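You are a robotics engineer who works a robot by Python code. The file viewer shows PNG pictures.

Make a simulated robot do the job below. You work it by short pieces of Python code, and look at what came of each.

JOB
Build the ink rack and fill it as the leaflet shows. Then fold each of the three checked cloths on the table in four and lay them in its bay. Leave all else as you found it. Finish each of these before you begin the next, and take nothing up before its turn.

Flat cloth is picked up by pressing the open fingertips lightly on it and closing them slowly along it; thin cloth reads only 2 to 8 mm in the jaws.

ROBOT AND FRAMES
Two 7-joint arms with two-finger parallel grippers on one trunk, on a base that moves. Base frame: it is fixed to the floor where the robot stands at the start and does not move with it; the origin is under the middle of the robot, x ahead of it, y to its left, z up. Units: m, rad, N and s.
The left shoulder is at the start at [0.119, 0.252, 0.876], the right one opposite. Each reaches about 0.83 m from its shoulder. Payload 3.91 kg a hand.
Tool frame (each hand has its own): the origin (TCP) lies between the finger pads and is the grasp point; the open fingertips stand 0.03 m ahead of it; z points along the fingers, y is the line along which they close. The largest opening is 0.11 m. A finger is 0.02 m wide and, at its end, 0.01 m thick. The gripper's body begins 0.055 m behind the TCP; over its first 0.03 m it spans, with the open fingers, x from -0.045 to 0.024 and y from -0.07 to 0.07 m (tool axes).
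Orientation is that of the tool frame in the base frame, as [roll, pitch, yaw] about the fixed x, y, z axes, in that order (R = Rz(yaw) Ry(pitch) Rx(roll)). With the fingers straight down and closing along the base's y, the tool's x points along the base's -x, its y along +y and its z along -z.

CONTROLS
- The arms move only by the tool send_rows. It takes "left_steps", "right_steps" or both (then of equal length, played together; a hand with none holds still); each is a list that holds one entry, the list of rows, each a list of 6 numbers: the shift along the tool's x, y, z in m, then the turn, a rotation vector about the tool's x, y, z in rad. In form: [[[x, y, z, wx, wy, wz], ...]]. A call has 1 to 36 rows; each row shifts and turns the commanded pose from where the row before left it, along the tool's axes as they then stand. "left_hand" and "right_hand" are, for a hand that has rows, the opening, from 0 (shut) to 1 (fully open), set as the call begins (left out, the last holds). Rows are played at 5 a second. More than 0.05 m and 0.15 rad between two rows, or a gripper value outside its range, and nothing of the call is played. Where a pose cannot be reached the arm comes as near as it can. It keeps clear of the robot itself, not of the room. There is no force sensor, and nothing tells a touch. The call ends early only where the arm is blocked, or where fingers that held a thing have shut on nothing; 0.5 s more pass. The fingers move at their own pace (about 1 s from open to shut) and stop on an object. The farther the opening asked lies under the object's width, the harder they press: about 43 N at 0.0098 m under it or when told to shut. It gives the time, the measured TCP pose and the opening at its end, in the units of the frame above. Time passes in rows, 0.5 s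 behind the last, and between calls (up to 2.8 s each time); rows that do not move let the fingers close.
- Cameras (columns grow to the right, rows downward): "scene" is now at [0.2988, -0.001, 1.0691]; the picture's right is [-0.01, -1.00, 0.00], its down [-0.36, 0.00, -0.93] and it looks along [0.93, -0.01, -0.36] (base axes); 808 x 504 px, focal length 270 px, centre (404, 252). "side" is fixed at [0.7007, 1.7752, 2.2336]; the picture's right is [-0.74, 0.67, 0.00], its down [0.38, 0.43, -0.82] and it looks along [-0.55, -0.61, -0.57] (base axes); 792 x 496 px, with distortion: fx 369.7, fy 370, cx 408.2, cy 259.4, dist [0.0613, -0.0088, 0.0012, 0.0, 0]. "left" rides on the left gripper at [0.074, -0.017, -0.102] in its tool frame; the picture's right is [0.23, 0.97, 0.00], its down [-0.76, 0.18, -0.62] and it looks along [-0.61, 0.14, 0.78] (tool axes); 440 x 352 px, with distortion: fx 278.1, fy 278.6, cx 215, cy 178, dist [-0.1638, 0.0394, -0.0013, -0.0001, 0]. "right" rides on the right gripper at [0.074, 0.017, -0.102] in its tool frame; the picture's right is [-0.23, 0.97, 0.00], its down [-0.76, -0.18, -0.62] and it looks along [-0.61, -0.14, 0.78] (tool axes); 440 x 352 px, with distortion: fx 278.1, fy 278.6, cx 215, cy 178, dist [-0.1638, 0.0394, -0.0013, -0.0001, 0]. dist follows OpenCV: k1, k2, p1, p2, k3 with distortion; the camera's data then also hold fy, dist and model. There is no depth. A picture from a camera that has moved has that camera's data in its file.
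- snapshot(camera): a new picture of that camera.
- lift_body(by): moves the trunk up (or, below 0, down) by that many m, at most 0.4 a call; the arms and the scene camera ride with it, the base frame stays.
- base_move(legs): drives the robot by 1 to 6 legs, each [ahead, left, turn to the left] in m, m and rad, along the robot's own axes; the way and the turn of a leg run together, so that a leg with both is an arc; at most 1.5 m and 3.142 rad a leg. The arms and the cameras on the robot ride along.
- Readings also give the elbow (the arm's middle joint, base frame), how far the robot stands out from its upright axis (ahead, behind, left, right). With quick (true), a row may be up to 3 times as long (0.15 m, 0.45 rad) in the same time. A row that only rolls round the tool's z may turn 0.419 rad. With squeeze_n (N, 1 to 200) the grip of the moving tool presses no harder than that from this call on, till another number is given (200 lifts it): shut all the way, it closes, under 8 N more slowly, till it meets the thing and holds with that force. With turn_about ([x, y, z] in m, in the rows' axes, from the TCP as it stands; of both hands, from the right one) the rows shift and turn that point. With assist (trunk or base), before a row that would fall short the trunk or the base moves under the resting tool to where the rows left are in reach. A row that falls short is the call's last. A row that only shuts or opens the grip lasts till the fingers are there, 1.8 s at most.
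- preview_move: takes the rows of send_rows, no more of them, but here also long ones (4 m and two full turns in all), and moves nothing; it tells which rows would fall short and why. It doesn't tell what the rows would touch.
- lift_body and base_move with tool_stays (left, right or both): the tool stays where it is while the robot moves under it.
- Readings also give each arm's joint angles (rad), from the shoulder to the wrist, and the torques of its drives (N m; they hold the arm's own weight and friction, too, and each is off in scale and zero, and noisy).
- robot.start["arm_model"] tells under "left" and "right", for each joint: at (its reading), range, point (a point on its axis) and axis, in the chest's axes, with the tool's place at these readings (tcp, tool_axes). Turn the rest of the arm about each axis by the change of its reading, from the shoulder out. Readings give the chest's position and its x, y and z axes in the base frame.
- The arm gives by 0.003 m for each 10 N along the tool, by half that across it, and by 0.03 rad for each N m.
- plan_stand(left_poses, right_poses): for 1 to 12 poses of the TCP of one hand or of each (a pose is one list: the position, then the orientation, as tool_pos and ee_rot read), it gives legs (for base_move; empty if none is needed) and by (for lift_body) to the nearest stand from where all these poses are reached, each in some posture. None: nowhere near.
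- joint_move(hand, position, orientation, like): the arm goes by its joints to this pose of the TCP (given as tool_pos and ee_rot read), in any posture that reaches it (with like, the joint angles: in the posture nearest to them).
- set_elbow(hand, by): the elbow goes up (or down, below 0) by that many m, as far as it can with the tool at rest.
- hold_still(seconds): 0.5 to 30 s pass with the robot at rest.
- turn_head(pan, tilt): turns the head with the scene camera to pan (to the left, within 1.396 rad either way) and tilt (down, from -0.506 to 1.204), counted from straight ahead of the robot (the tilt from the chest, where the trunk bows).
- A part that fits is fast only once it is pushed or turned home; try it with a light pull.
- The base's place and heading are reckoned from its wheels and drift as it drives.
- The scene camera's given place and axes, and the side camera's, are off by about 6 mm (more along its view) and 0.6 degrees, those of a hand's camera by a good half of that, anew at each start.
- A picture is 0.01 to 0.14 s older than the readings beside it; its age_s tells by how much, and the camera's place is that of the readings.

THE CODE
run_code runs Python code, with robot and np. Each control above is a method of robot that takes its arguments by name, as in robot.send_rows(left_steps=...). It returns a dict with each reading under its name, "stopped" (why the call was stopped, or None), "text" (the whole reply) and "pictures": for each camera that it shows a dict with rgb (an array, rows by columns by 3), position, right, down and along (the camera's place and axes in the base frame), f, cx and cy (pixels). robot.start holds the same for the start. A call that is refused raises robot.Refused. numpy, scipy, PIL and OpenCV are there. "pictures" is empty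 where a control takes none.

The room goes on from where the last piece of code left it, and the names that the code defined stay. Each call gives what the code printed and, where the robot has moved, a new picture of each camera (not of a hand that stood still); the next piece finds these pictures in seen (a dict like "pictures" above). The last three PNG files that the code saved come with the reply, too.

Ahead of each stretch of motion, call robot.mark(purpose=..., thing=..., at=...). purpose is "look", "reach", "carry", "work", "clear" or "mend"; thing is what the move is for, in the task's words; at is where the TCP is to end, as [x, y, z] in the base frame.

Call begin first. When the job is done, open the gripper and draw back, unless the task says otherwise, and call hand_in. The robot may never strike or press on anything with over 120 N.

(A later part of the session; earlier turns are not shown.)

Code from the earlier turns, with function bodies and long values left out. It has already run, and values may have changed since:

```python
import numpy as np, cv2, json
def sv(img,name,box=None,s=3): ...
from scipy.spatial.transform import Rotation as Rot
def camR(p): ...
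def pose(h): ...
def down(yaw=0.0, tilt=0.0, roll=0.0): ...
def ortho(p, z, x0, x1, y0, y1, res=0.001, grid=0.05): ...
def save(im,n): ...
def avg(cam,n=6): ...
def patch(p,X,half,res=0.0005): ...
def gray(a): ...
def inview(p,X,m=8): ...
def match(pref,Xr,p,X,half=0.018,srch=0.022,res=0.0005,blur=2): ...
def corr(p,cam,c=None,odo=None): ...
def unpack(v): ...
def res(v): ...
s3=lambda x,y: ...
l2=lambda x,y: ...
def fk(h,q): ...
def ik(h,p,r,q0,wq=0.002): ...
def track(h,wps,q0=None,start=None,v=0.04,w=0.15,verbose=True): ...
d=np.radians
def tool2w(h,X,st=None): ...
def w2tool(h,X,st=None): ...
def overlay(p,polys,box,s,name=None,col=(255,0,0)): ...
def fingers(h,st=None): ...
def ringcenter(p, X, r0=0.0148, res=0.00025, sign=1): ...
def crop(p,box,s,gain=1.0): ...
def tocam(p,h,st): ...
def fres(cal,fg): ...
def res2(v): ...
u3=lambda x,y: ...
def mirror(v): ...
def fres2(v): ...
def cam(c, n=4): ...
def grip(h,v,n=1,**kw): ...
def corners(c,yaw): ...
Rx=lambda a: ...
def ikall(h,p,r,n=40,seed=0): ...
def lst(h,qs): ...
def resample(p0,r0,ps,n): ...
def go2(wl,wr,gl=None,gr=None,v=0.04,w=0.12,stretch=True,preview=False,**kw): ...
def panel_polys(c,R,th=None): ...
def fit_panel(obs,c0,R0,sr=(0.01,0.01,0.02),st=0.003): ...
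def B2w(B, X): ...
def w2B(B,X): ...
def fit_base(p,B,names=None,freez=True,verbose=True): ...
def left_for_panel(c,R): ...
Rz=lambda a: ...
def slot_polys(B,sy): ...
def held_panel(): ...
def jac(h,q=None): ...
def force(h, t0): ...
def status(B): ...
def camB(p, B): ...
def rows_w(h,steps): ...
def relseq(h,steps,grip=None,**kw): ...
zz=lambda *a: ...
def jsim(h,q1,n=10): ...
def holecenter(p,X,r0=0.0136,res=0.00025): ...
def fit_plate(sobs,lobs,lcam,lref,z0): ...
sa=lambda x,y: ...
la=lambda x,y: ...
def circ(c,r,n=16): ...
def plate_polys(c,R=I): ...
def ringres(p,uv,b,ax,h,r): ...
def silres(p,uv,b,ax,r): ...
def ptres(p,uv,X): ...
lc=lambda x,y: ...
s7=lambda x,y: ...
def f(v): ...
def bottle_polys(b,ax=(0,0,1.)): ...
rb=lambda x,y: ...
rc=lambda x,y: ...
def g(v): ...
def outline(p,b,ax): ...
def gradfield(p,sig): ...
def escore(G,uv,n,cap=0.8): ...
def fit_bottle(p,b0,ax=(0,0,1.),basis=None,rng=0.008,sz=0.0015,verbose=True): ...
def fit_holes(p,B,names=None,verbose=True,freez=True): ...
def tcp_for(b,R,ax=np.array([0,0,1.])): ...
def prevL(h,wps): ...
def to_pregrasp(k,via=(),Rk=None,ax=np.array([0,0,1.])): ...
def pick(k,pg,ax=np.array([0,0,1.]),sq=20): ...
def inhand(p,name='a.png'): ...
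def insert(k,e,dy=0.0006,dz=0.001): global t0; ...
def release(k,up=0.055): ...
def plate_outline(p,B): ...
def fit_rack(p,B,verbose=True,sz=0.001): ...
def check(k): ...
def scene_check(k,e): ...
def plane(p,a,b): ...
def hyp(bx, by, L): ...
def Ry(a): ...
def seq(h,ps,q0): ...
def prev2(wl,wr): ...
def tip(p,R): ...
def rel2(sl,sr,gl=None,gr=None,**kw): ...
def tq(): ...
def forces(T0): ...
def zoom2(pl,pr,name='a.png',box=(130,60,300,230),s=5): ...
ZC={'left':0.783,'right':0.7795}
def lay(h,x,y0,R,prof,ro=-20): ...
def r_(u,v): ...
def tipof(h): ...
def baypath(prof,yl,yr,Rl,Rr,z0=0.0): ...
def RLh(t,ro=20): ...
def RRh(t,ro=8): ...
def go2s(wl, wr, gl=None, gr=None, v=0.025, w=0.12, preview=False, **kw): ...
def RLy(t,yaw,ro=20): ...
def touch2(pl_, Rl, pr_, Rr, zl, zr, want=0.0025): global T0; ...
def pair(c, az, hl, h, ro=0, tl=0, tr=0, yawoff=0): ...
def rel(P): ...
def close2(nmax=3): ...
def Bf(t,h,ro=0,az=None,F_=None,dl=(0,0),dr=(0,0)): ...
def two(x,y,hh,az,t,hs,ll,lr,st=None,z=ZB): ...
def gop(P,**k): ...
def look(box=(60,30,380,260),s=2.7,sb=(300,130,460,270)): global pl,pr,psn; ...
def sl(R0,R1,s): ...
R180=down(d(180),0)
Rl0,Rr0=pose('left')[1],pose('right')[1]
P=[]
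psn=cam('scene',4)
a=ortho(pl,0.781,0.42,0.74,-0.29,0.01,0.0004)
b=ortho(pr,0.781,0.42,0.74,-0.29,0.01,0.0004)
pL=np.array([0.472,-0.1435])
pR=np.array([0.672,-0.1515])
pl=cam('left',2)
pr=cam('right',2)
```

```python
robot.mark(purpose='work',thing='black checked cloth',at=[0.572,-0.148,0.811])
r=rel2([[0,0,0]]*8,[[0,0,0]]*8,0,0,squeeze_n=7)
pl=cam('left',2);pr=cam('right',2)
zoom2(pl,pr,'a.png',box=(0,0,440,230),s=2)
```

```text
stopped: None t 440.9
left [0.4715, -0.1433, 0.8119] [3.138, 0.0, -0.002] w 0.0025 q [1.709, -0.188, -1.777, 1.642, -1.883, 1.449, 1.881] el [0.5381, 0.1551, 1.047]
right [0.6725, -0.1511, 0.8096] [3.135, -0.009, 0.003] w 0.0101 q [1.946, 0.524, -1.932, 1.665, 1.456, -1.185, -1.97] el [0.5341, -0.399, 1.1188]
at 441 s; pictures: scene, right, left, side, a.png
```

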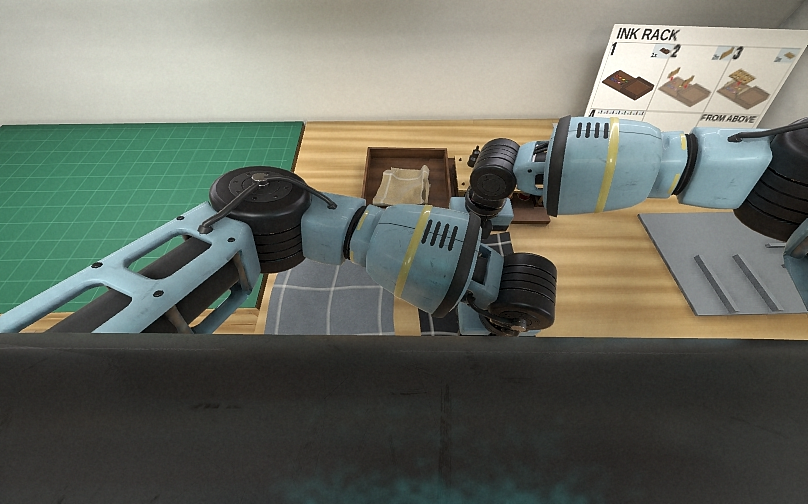

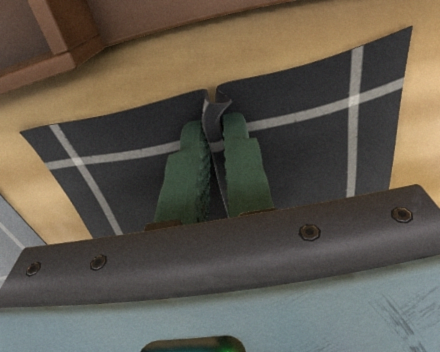

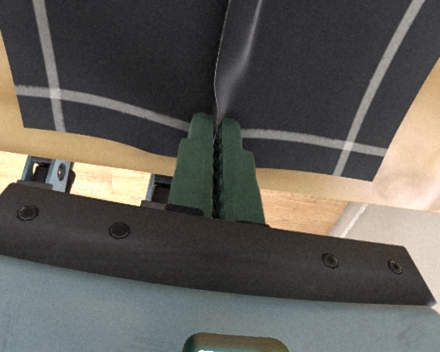

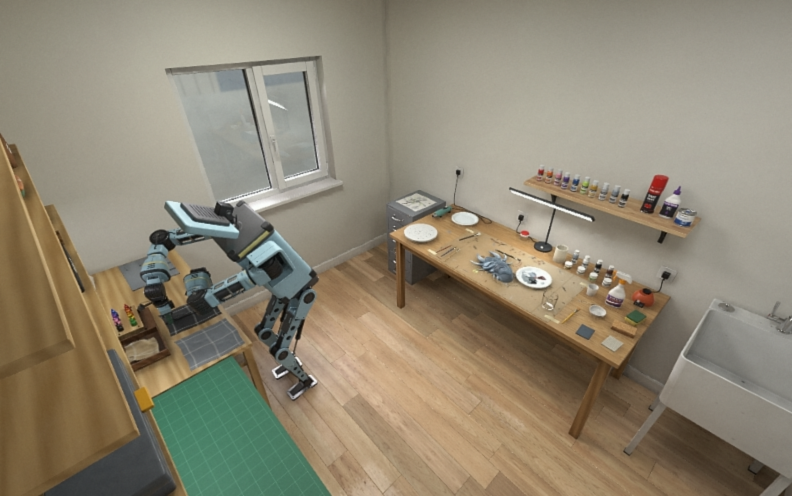

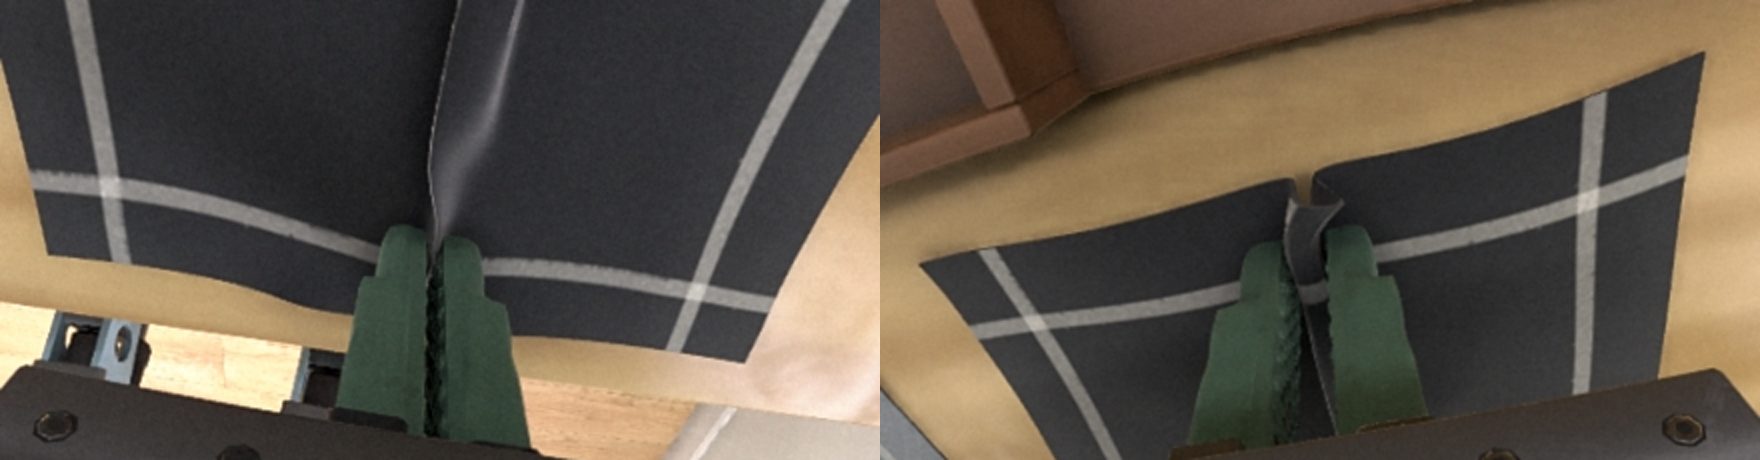

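```python
r=rel2([[0,0,0]],[[0,0,0]],0,0,squeeze_n=20)
uk=np.array([np.cos(d(78)),np.sin(d(78))]);ck=np.array([0.566,-0.202])
P1=[tuple(w+(0.012,) for w in pair((0.572,-0.147),177.7,0.1002,0.028,0,0,0,2.3)),pair((0.569,-0.172),174,0.0995,0.092,2,0,0,2.3),pair(ck-0.005*uk,168,0.0995,0.126,8,0,0,2.3)]
P2=[pair(ck+s*uk,168,0.0995,h,ro,0,0,2.3) for s,h,ro in [(0.022,0.098,14),(0.057,0.074,21),(0.095,0.04,29),(0.125,0.015,35)]]
r=gop(P1+P2,v=0.018,preview=True)
```

```text
stopped: None t 441.5
left [0.4716, -0.1433, 0.8118] [3.138, 0.001, -0.002] w 0.0025 q [1.709, -0.188, -1.777, 1.641, -1.883, 1.449, 1.878] el [0.5381, 0.1551, 1.047]
right [0.6729, -0.1508, 0.8098] [3.135, -0.003, -0.005] w 0.0095 q [1.944, 0.52, -1.93, 1.658, 1.463, -1.19, -1.967] el [0.5341, -0.3979, 1.1179]
24 every row is in reach
at 442 s; pictures: scene, side
```

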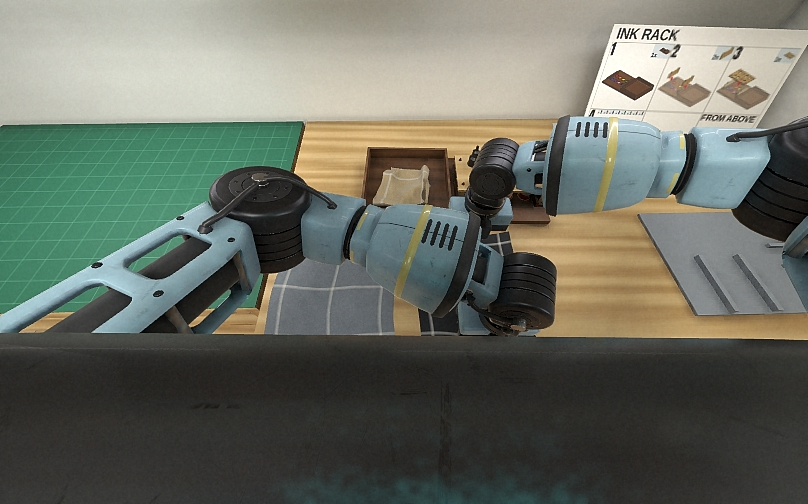

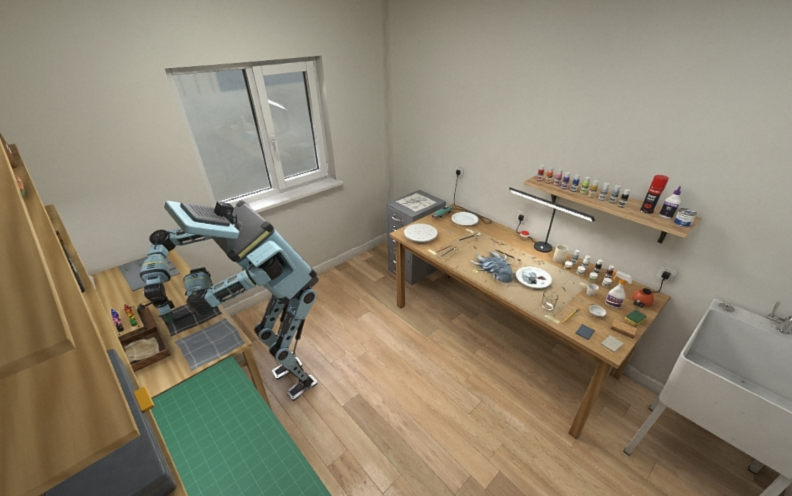

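```python
r=rel2([[0,0,0]]*2,[[0,0,0.0005]]*2,0,0,squeeze_n=28)
pl=cam('left',2);pr=cam('right',2)
zoom2(pl,pr,'a.png',box=(100,20,340,230),s=3.5)
```

```text
stopped: None t 442.0
left [0.4715, -0.1432, 0.8119] [3.138, 0.001, -0.002] w 0.0025 q [1.709, -0.188, -1.777, 1.642, -1.883, 1.449, 1.88] el [0.5378, 0.1559, 1.047]
right [0.6727, -0.1516, 0.81] [-3.14, -0.005, -0.004] w 0.0092 q [1.944, 0.529, -1.929, 1.665, 1.461, -1.182, -1.969] el [0.5329, -0.4011, 1.1182]
at 442 s; pictures: scene, side, a.png
```

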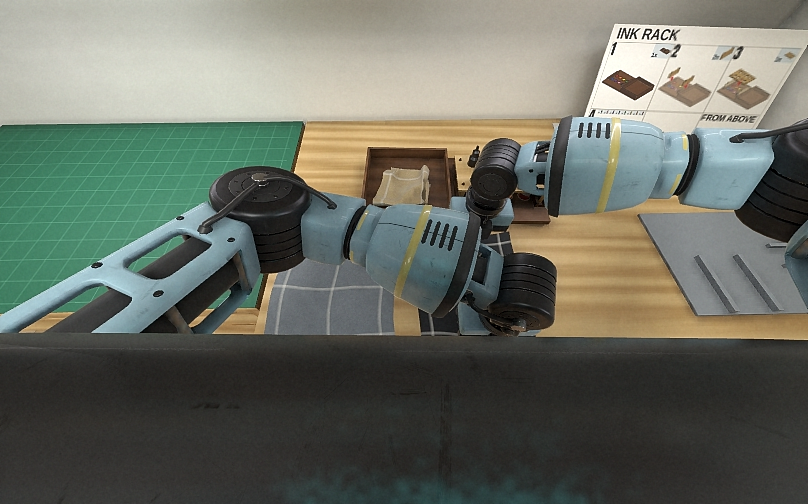

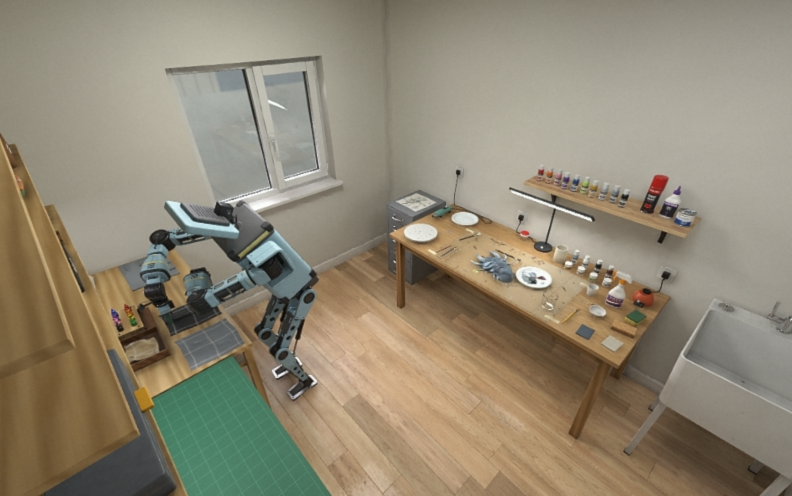

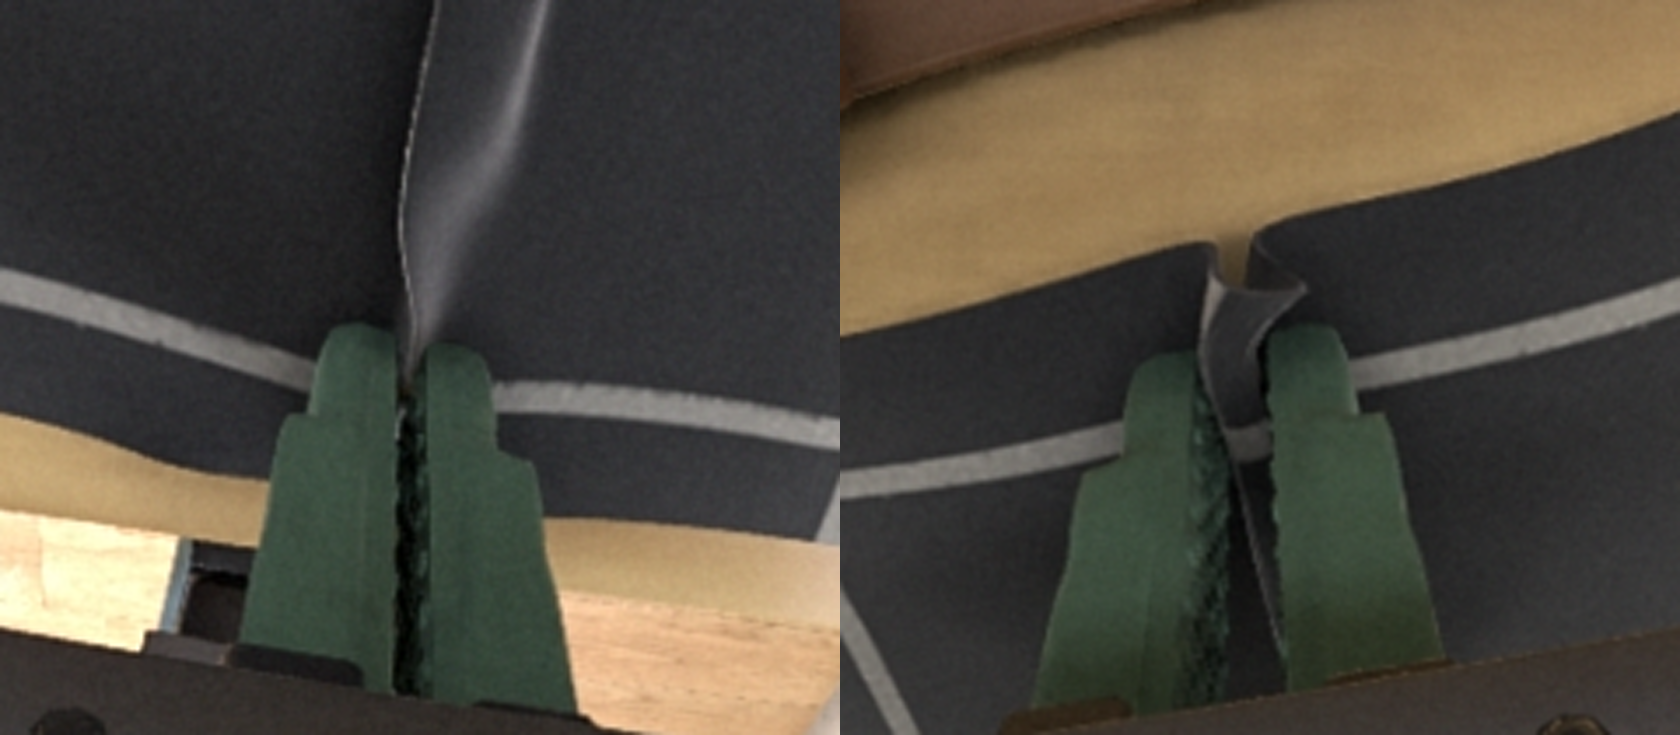

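```python
robot.mark(purpose='work',thing='black checked cloth',at=[0.565,-0.205,0.935])
r=gop(P1,v=0.018)
pl=cam('left',3);pr=cam('right',3)
zoom2(pl,pr,'a.png',box=(100,0,340,230),s=3.5)
p=avg('side',4);sv(p['rgb'],'c.png',box=(120,260,240,370),s=9)
```

```text
stopped: None t 444.7
left [0.4699, -0.183, 0.9376] [3.009, 0.005, -0.162] w 0.0022 q [1.859, -0.232, -1.529, 1.681, -1.733, 1.532, 1.742] el [0.5468, 0.141, 1.102]
right [0.6631, -0.2236, 0.9341] [2.995, 0.009, -0.169] w 0.0092 q [2.201, 0.695, -1.897, 1.817, 1.623, -1.478, -1.878] el [0.5043, -0.4479, 1.191]
at 446 s; pictures: scene, right, left, side, a.png, c.png
```

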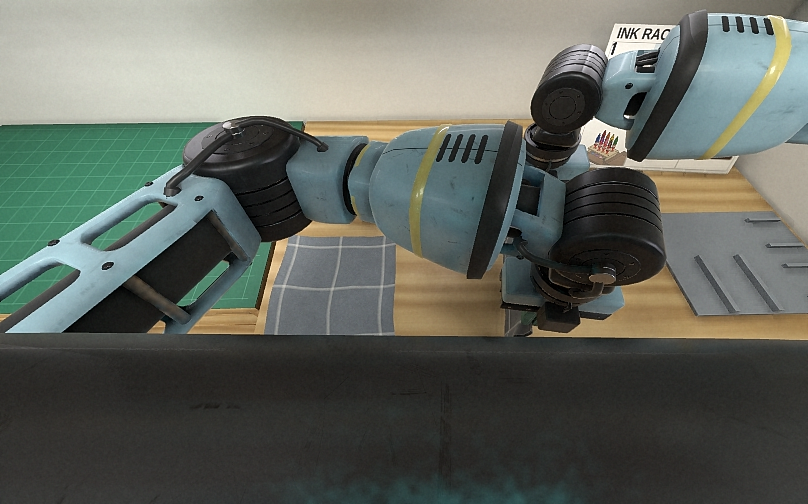

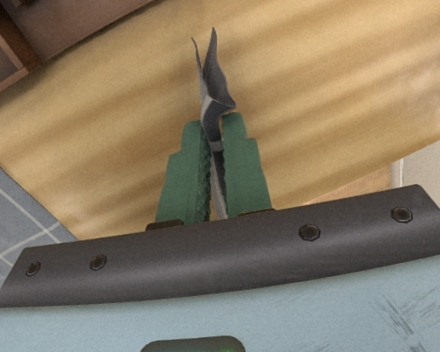

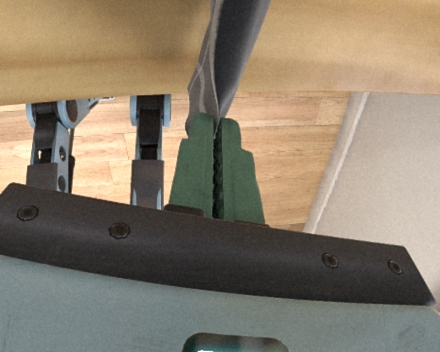

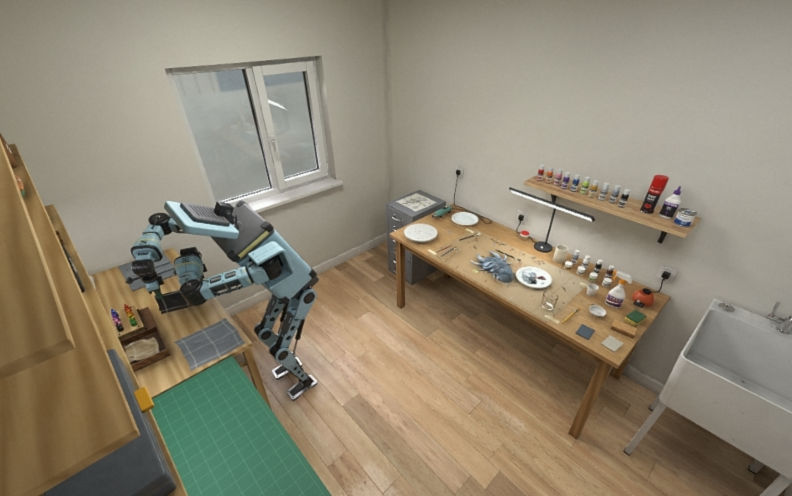

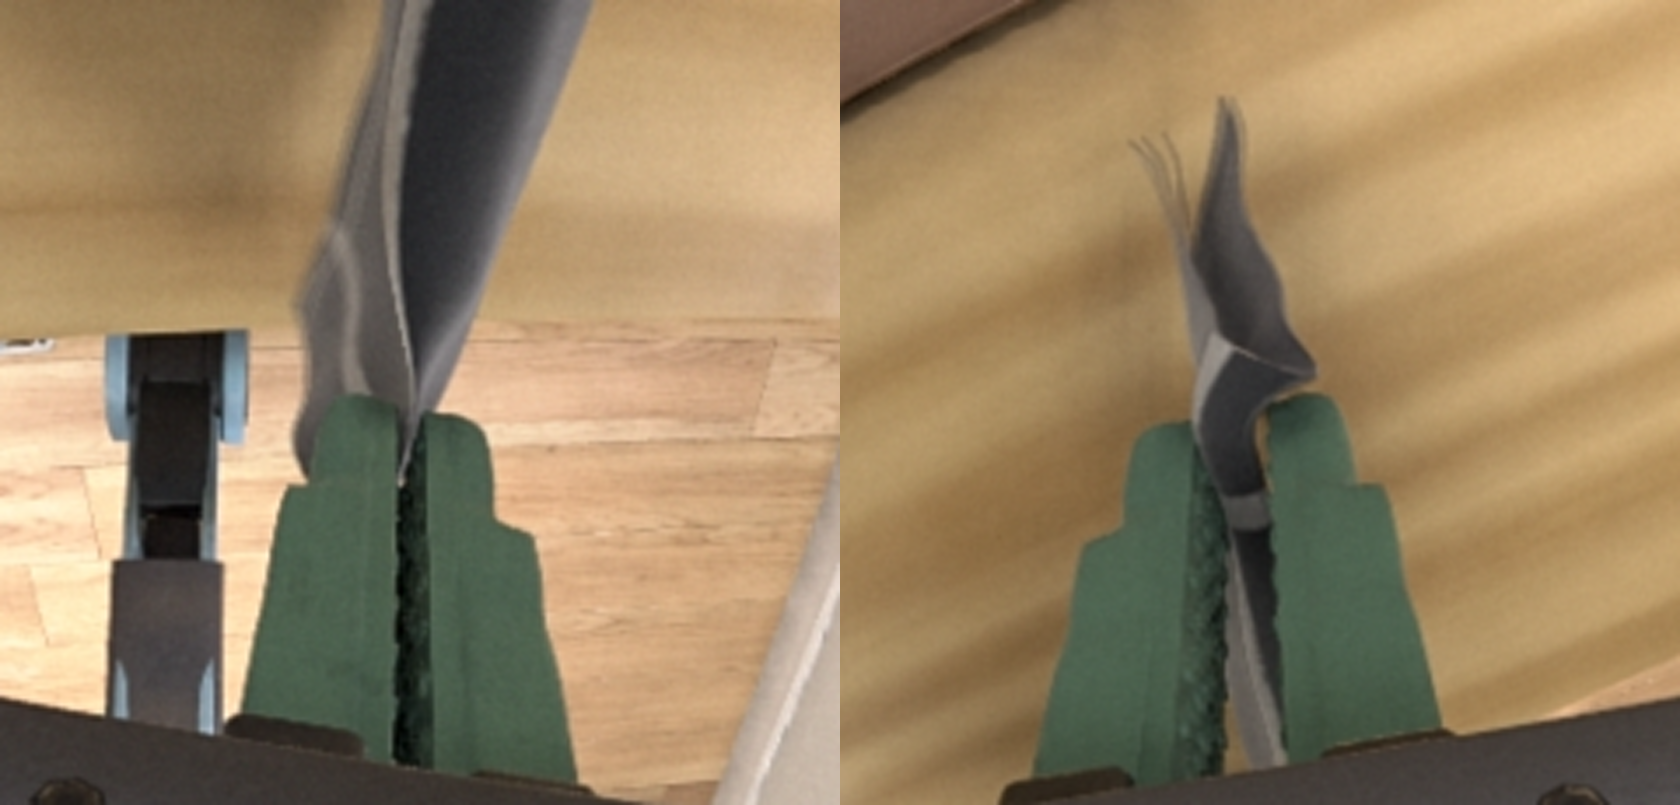

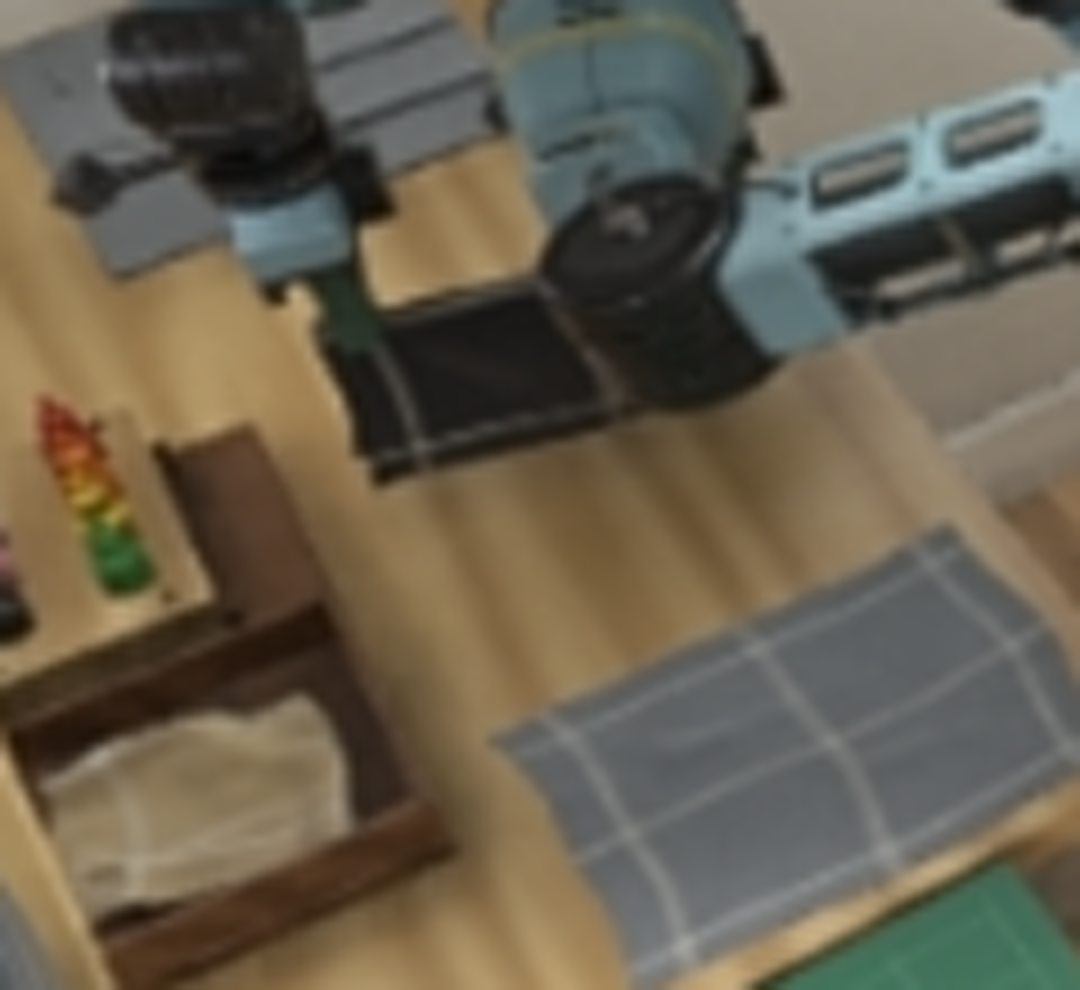

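```python
robot.mark(purpose='work',thing='black checked cloth',at=[0.594,-0.067,0.822])
P2=[pair(ck+s*uk,168,0.0995,h,ro,0,0,2.3) for s,h,ro in [(0.022,0.098,13),(0.057,0.074,18),(0.095,0.04,23),(0.125,0.013,26)]]
r=gop(P2,v=0.017)
pl=cam('left',3);pr=cam('right',3)
zoom2(pl,pr,'a.png',box=(120,0,440,230),s=2.7)
a=ortho(pl,0.783,0.42,0.74,-0.27,0.01,0.0004);b=ortho(pr,0.782,0.42,0.74,-0.27,0.01,0.0004)
save(np.hstack([a,b]),'b.png')
psn=cam('scene',3);sv(psn['rgb'],'c.png',box=(370,200,530,340),s=7)
```

```text
stopped: None t 448.8
left [0.4966, -0.0458, 0.8215] [2.686, 0.019, -0.176] w 0.0022 q [1.585, 0.384, -1.651, 2.047, -1.988, 1.093, 1.504] el [0.5228, 0.3429, 1.0129]
right [0.6916, -0.087, 0.8199] [2.693, 0.016, -0.169] w 0.009 q [1.951, 0.061, -1.995, 1.215, 1.567, -1.585, -1.808] el [0.566, -0.25, 1.115]
at 449 s; pictures: scene, right, left, side, a.png, b.png, c.png
```

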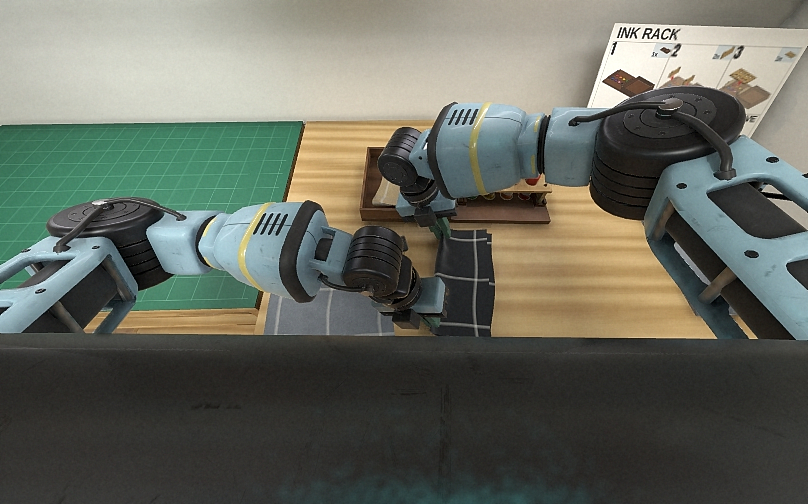

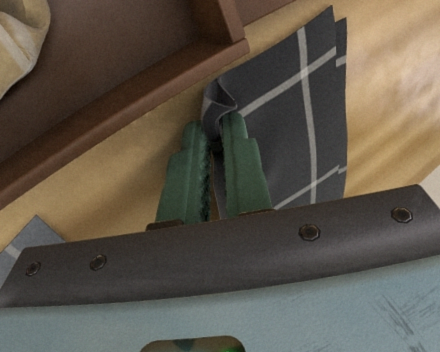

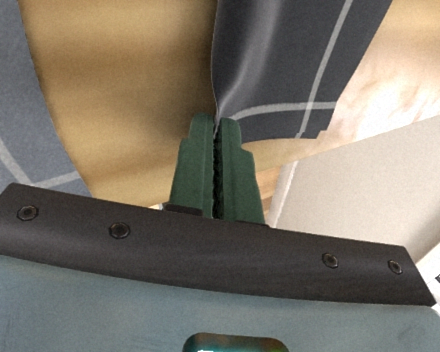

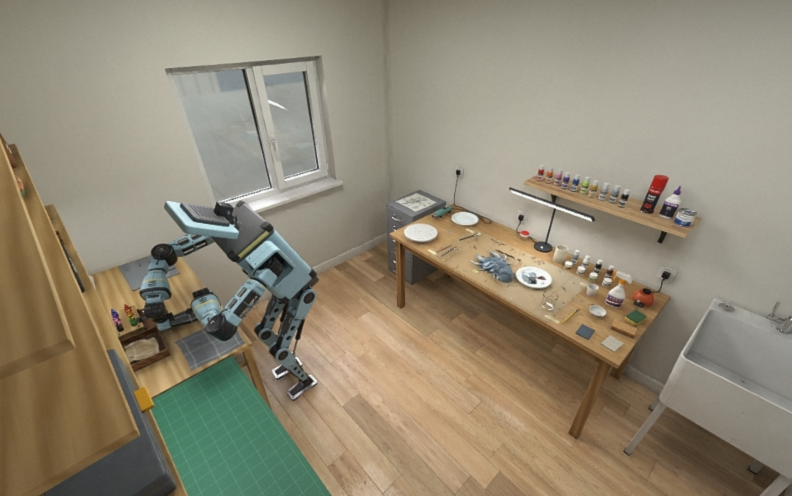

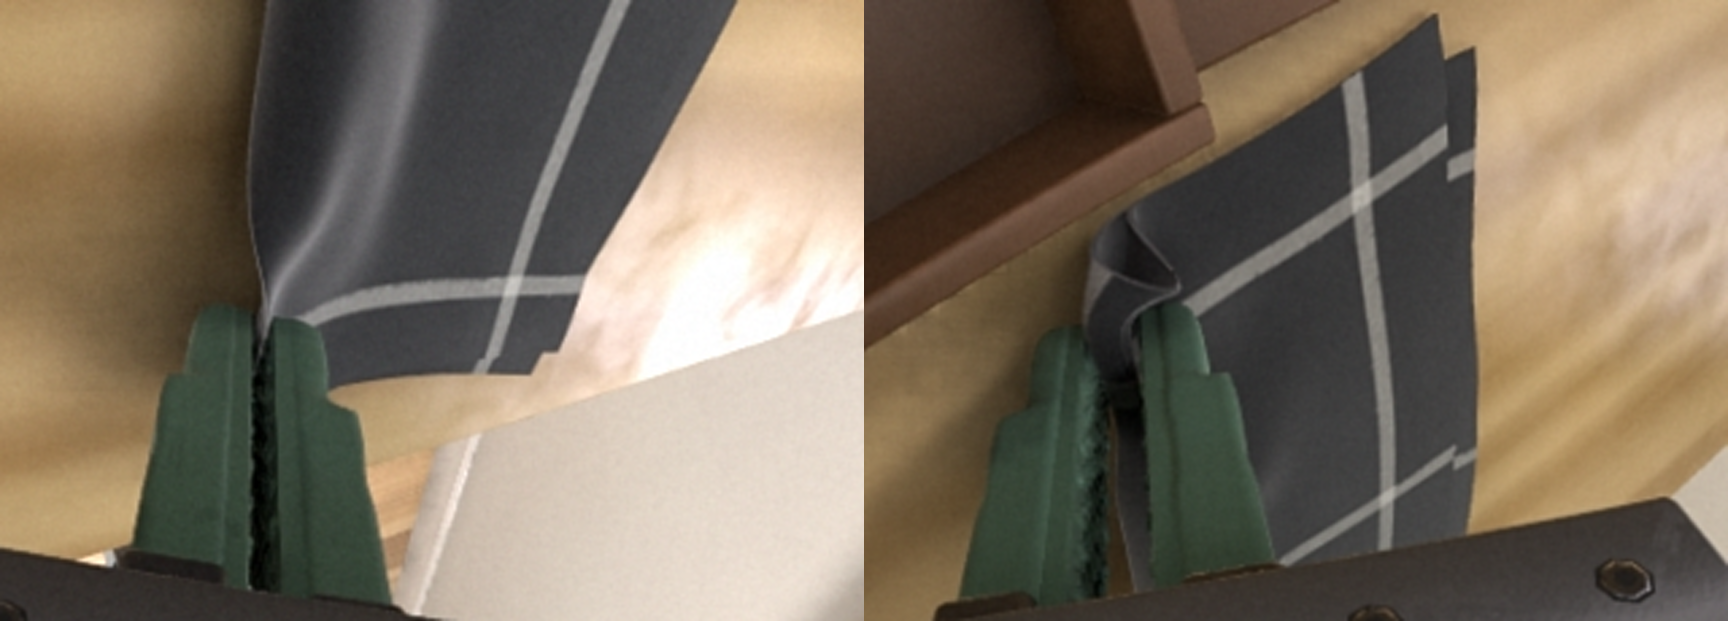

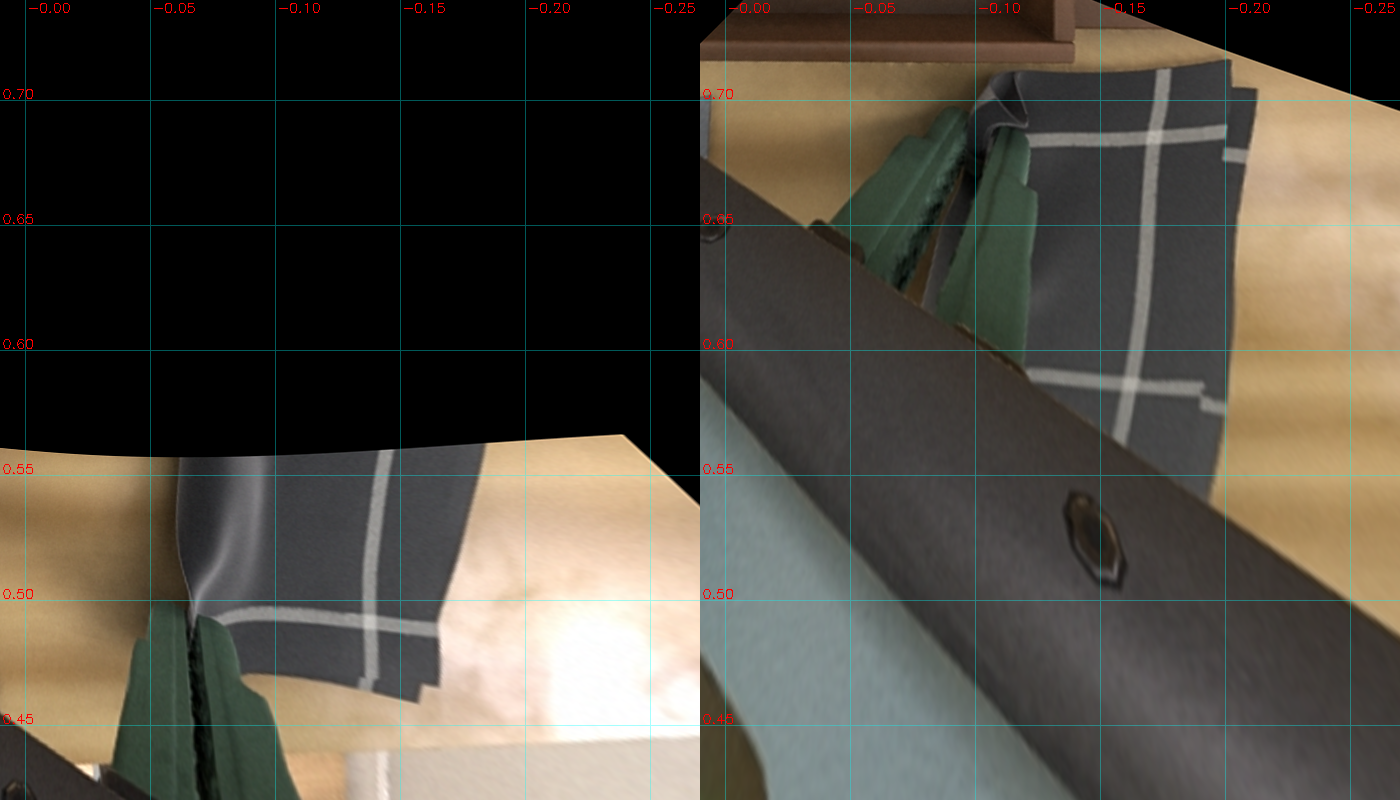

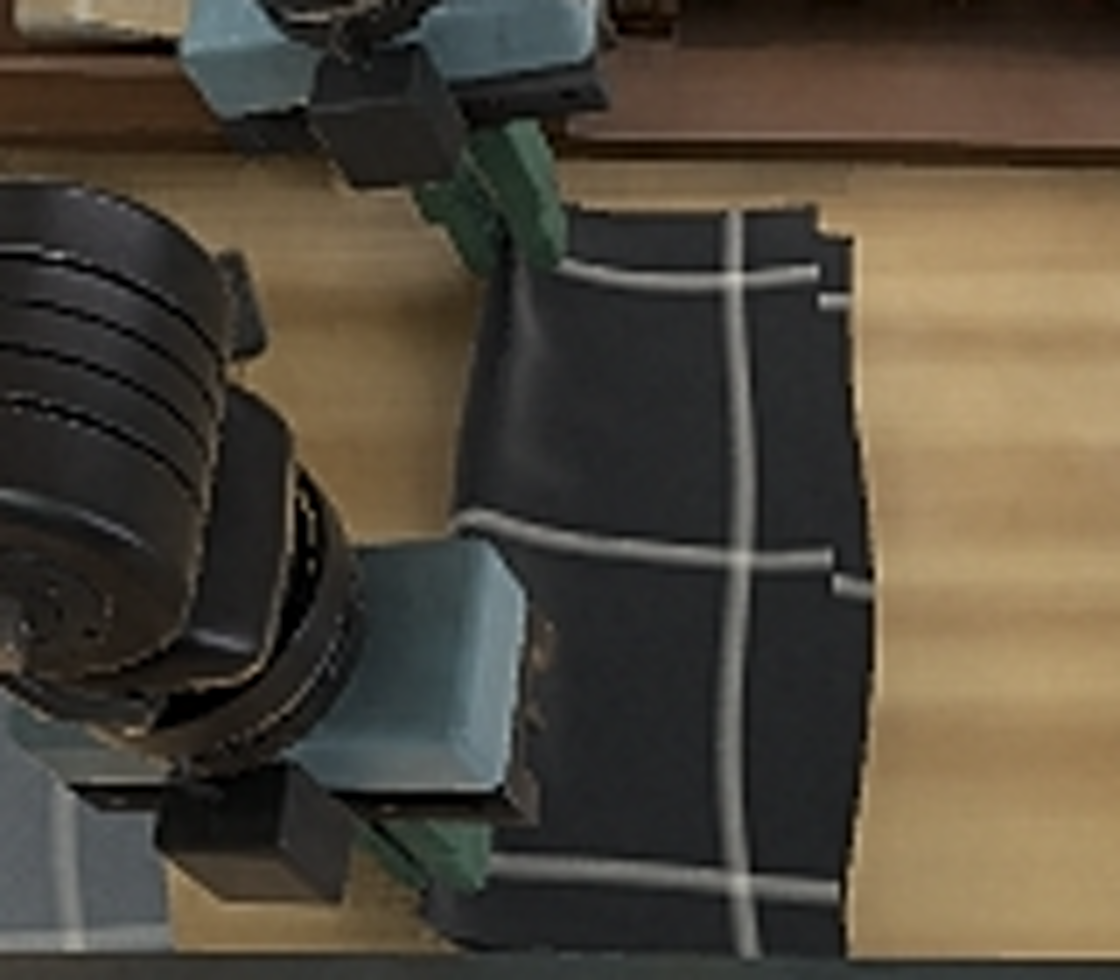

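```python
robot.mark(purpose='clear',thing='black checked cloth',at=[0.597,-0.055,0.86])
rel2([[0,0,0]],[[0,0,0]],0.2,0.22,squeeze_n=20)
Pq=[pair(ck+s*uk,168,0.0995,h,ro,0,0,2.3) for s,h,ro in [(0.141,0.019,23),(0.147,0.055,14)]]
r=gop(Pq,v=0.018)
robot.mark(purpose='reach',thing='black checked cloth',at=[0.595,-0.13,0.856])
AZ=80;RL2=down(d(AZ+180),d(6));RR2=down(d(AZ),d(5))
pL=np.array([0.602,-0.088]);pR=np.array([0.587,-0.171])
Rl0,Rr0=pose('left')[1],pose('right')[1];P=[]
for s,sep,pr_,h in [(0.33,0.185,(0.665,-0.125),0.08),(0.66,0.16,(0.622,-0.16),0.08),(0.92,0.12,(0.594,-0.175),0.068)]:
    az=168-(168-AZ)*s;q=np.array(pr_)+sep*np.array([np.cos(d(az)),np.sin(d(az))])
    P.append((tip([*q,ZC['left']+h],sl(Rl0,RL2,s)),tip([*pr_,ZC['right']+h],sl(Rr0,RR2,s))))
P.append((tip([*pL,ZC['left']+0.045],RL2),tip([*pR,ZC['right']+0.045],RR2)))
r=gop(P,v=0.028,w=0.14,preview=True)
if 'every row' in r['text']:
    r=gop(P,gl=0.055/0.11,gr=0.055/0.11,v=0.028,w=0.14)
    pl=cam('left',3);pr=cam('right',3)
    zoom2(pl,pr,'a.png',box=(0,0,440,260),s=2)
    a=ortho(pl,0.784,0.43,0.75,-0.25,0.0,0.0004);b=ortho(pr,0.782,0.43,0.75,-0.25,0.0,0.0004)
    save(np.hstack([a,b]),'b.png')
    psn=cam('scene',3);sv(psn['rgb'],'c.png',box=(370,160,560,340),s=5)
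```

```text
stopped: None t 449.6
left [0.4965, -0.0461, 0.8215] [2.686, 0.019, -0.176] w 0.0224 q [1.587, 0.382, -1.651, 2.047, -1.988, 1.093, 1.504] el [0.5241, 0.3429, 1.0131]
right [0.6916, -0.0871, 0.8199] [2.695, 0.016, -0.169] w 0.0241 q [1.951, 0.061, -1.995, 1.215, 1.567, -1.585, -1.808] el [0.566, -0.25, 1.115]
stopped: None t 450.8
left [0.5009, -0.031, 0.8678] [2.897, 0.011, -0.169] w 0.0224 q [1.747, 0.312, -1.634, 2.086, -1.868, 1.326, 1.614] el [0.5469, 0.32, 1.0611]
right [0.6958, -0.0714, 0.8627] [2.892, 0.01, -0.173] w 0.0241 q [2.023, 0.166, -1.904, 1.358, 1.607, -1.494, -1.784] el [0.566, -0.2839, 1.1419]
13 every row is in reach
stopped: None t 453.8
left [0.6021, -0.0853, 0.8582] [3.138, 0.105, 1.4] w 0.0552 q [1.7, 0.065, -1.522, 1.567, -1.862, 1.492, 2.89] el [0.5519, 0.239, 1.0491]
right [0.5866, -0.1736, 0.8551] [3.138, 0.091, -1.744] w 0.0552 q [2.021, 0.77, -1.925, 2.094, 1.401, -1.175, -0.052] el [0.4909, -0.469, 1.141]
at 454 s; pictures: scene, right, left, side, a.png, b.png, c.png
```

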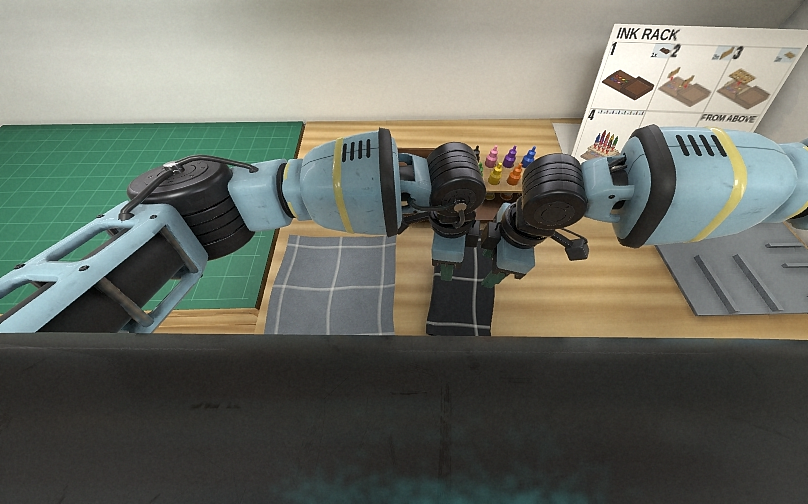

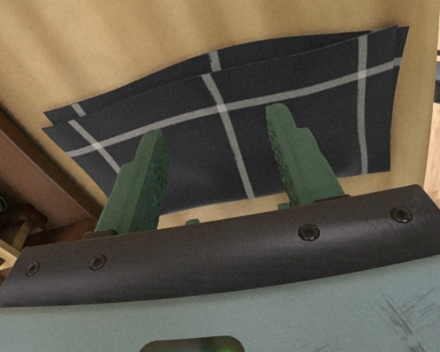

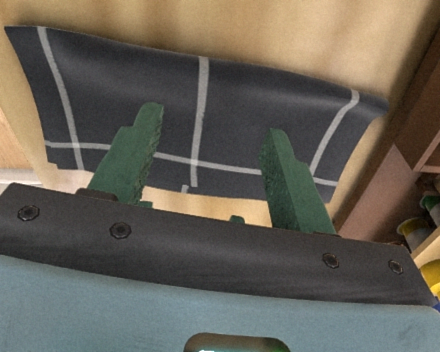

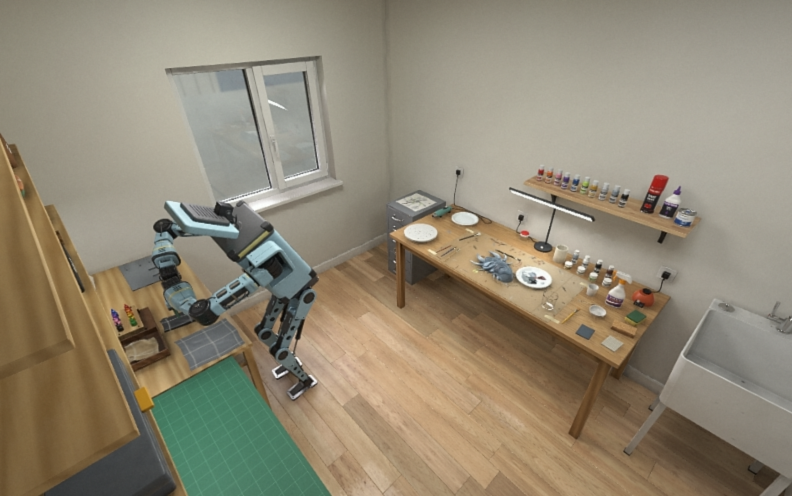

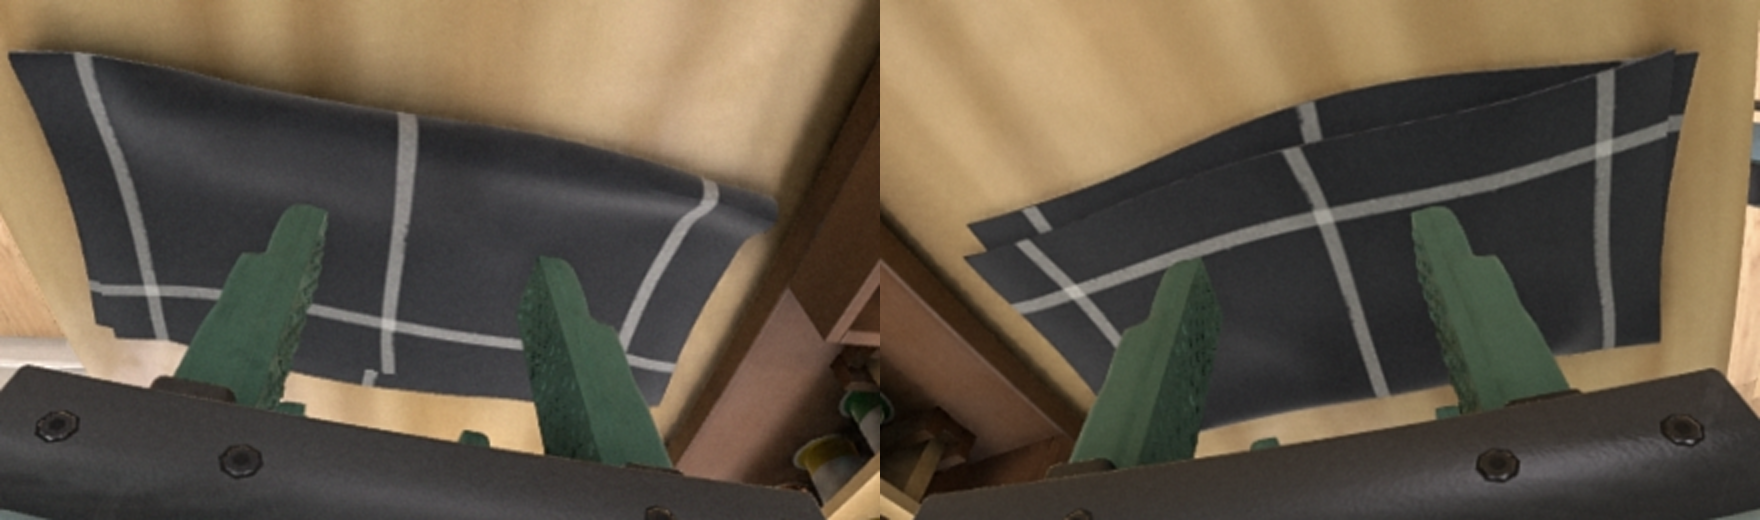

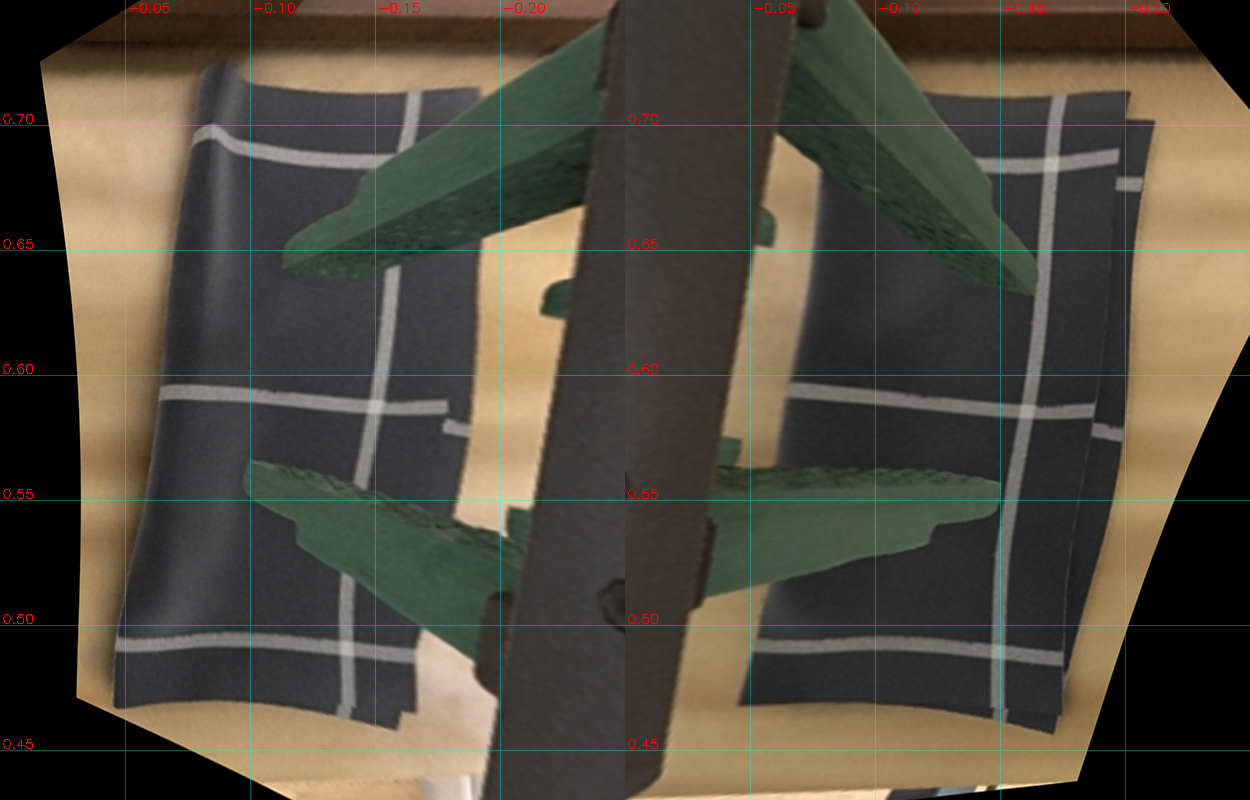

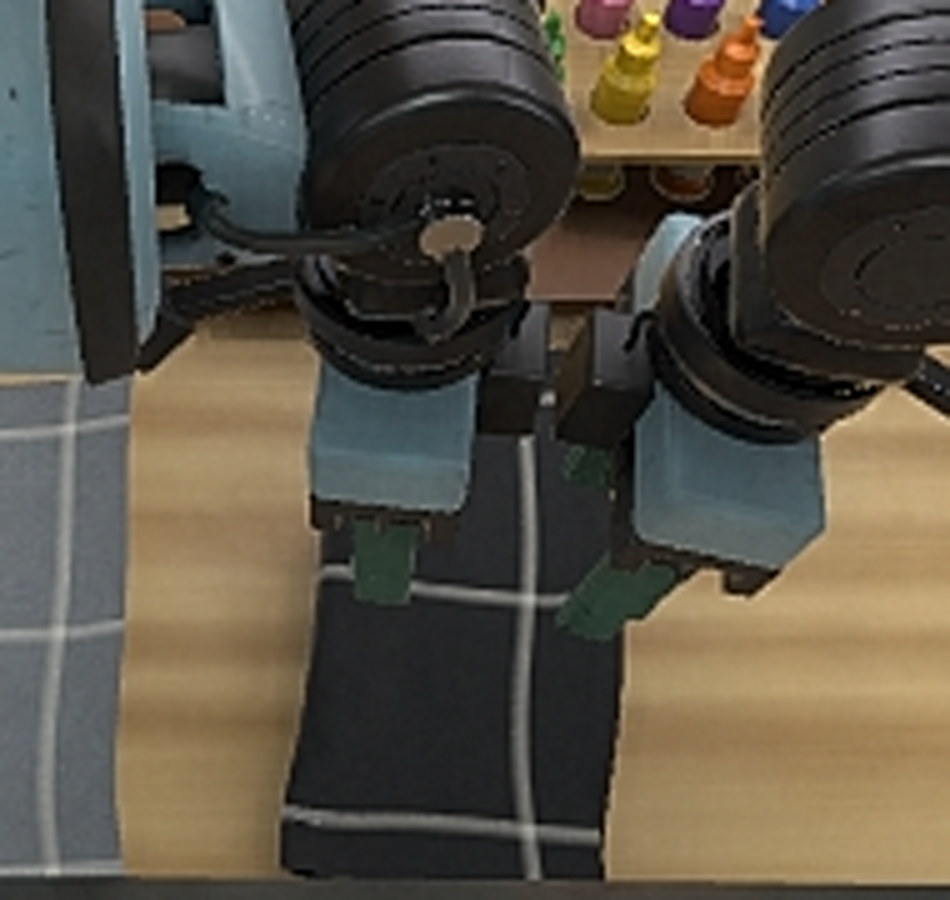

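```python
pL=np.array([0.5975,-0.0795]);pR=np.array([0.586,-0.1635])
robot.mark(purpose='reach',thing='black checked cloth',at=[0.592,-0.122,0.812])
lag=touch2(pL,RL2,pR,RR2,ZC['left']-0.0005,ZC['right']+0.0008)
pl=cam('left',2);pr=cam('right',2)
zoom2(pl,pr,'a.png',box=(0,0,440,260),s=2)
```

```text
stopped: None t 455.0
left [0.5989, -0.0757, 0.816] [-3.138, 0.108, 1.39] w 0.0552 q [1.635, 0.089, -1.566, 1.552, -1.915, 1.433, 2.855] el [0.5439, 0.2471, 1.0271]
right [0.5856, -0.1663, 0.8129] [-3.138, 0.082, -1.742] w 0.0552 q [1.932, 0.721, -1.955, 2.04, 1.302, -1.131, -0.019] el [0.4991, -0.4561, 1.117]
stopped: None t 455.9
left [0.5986, -0.0759, 0.8134] [3.141, 0.108, 1.389] w 0.0552 q [1.635, 0.089, -1.567, 1.548, -1.92, 1.429, 2.854] el [0.5438, 0.246, 1.025]
right [0.5856, -0.1662, 0.8109] [-3.133, 0.082, -1.74] w 0.0549 q [1.944, 0.716, -1.972, 2.039, 1.299, -1.119, -0.014] el [0.5012, -0.4549, 1.1179]
left F [ 0.1 -1.1 -6.4 -0.1  0.1  0. ]
right F [ 0.7  0.9 -8.7  0.1  0.1 -0. ]
{'left': 0.0039, 'right': 0.0045} [ 0.598  -0.0791  0.7836] [ 0.5863 -0.1638  0.781 ]
at 456 s; pictures: scene, right, left, side, a.png
```

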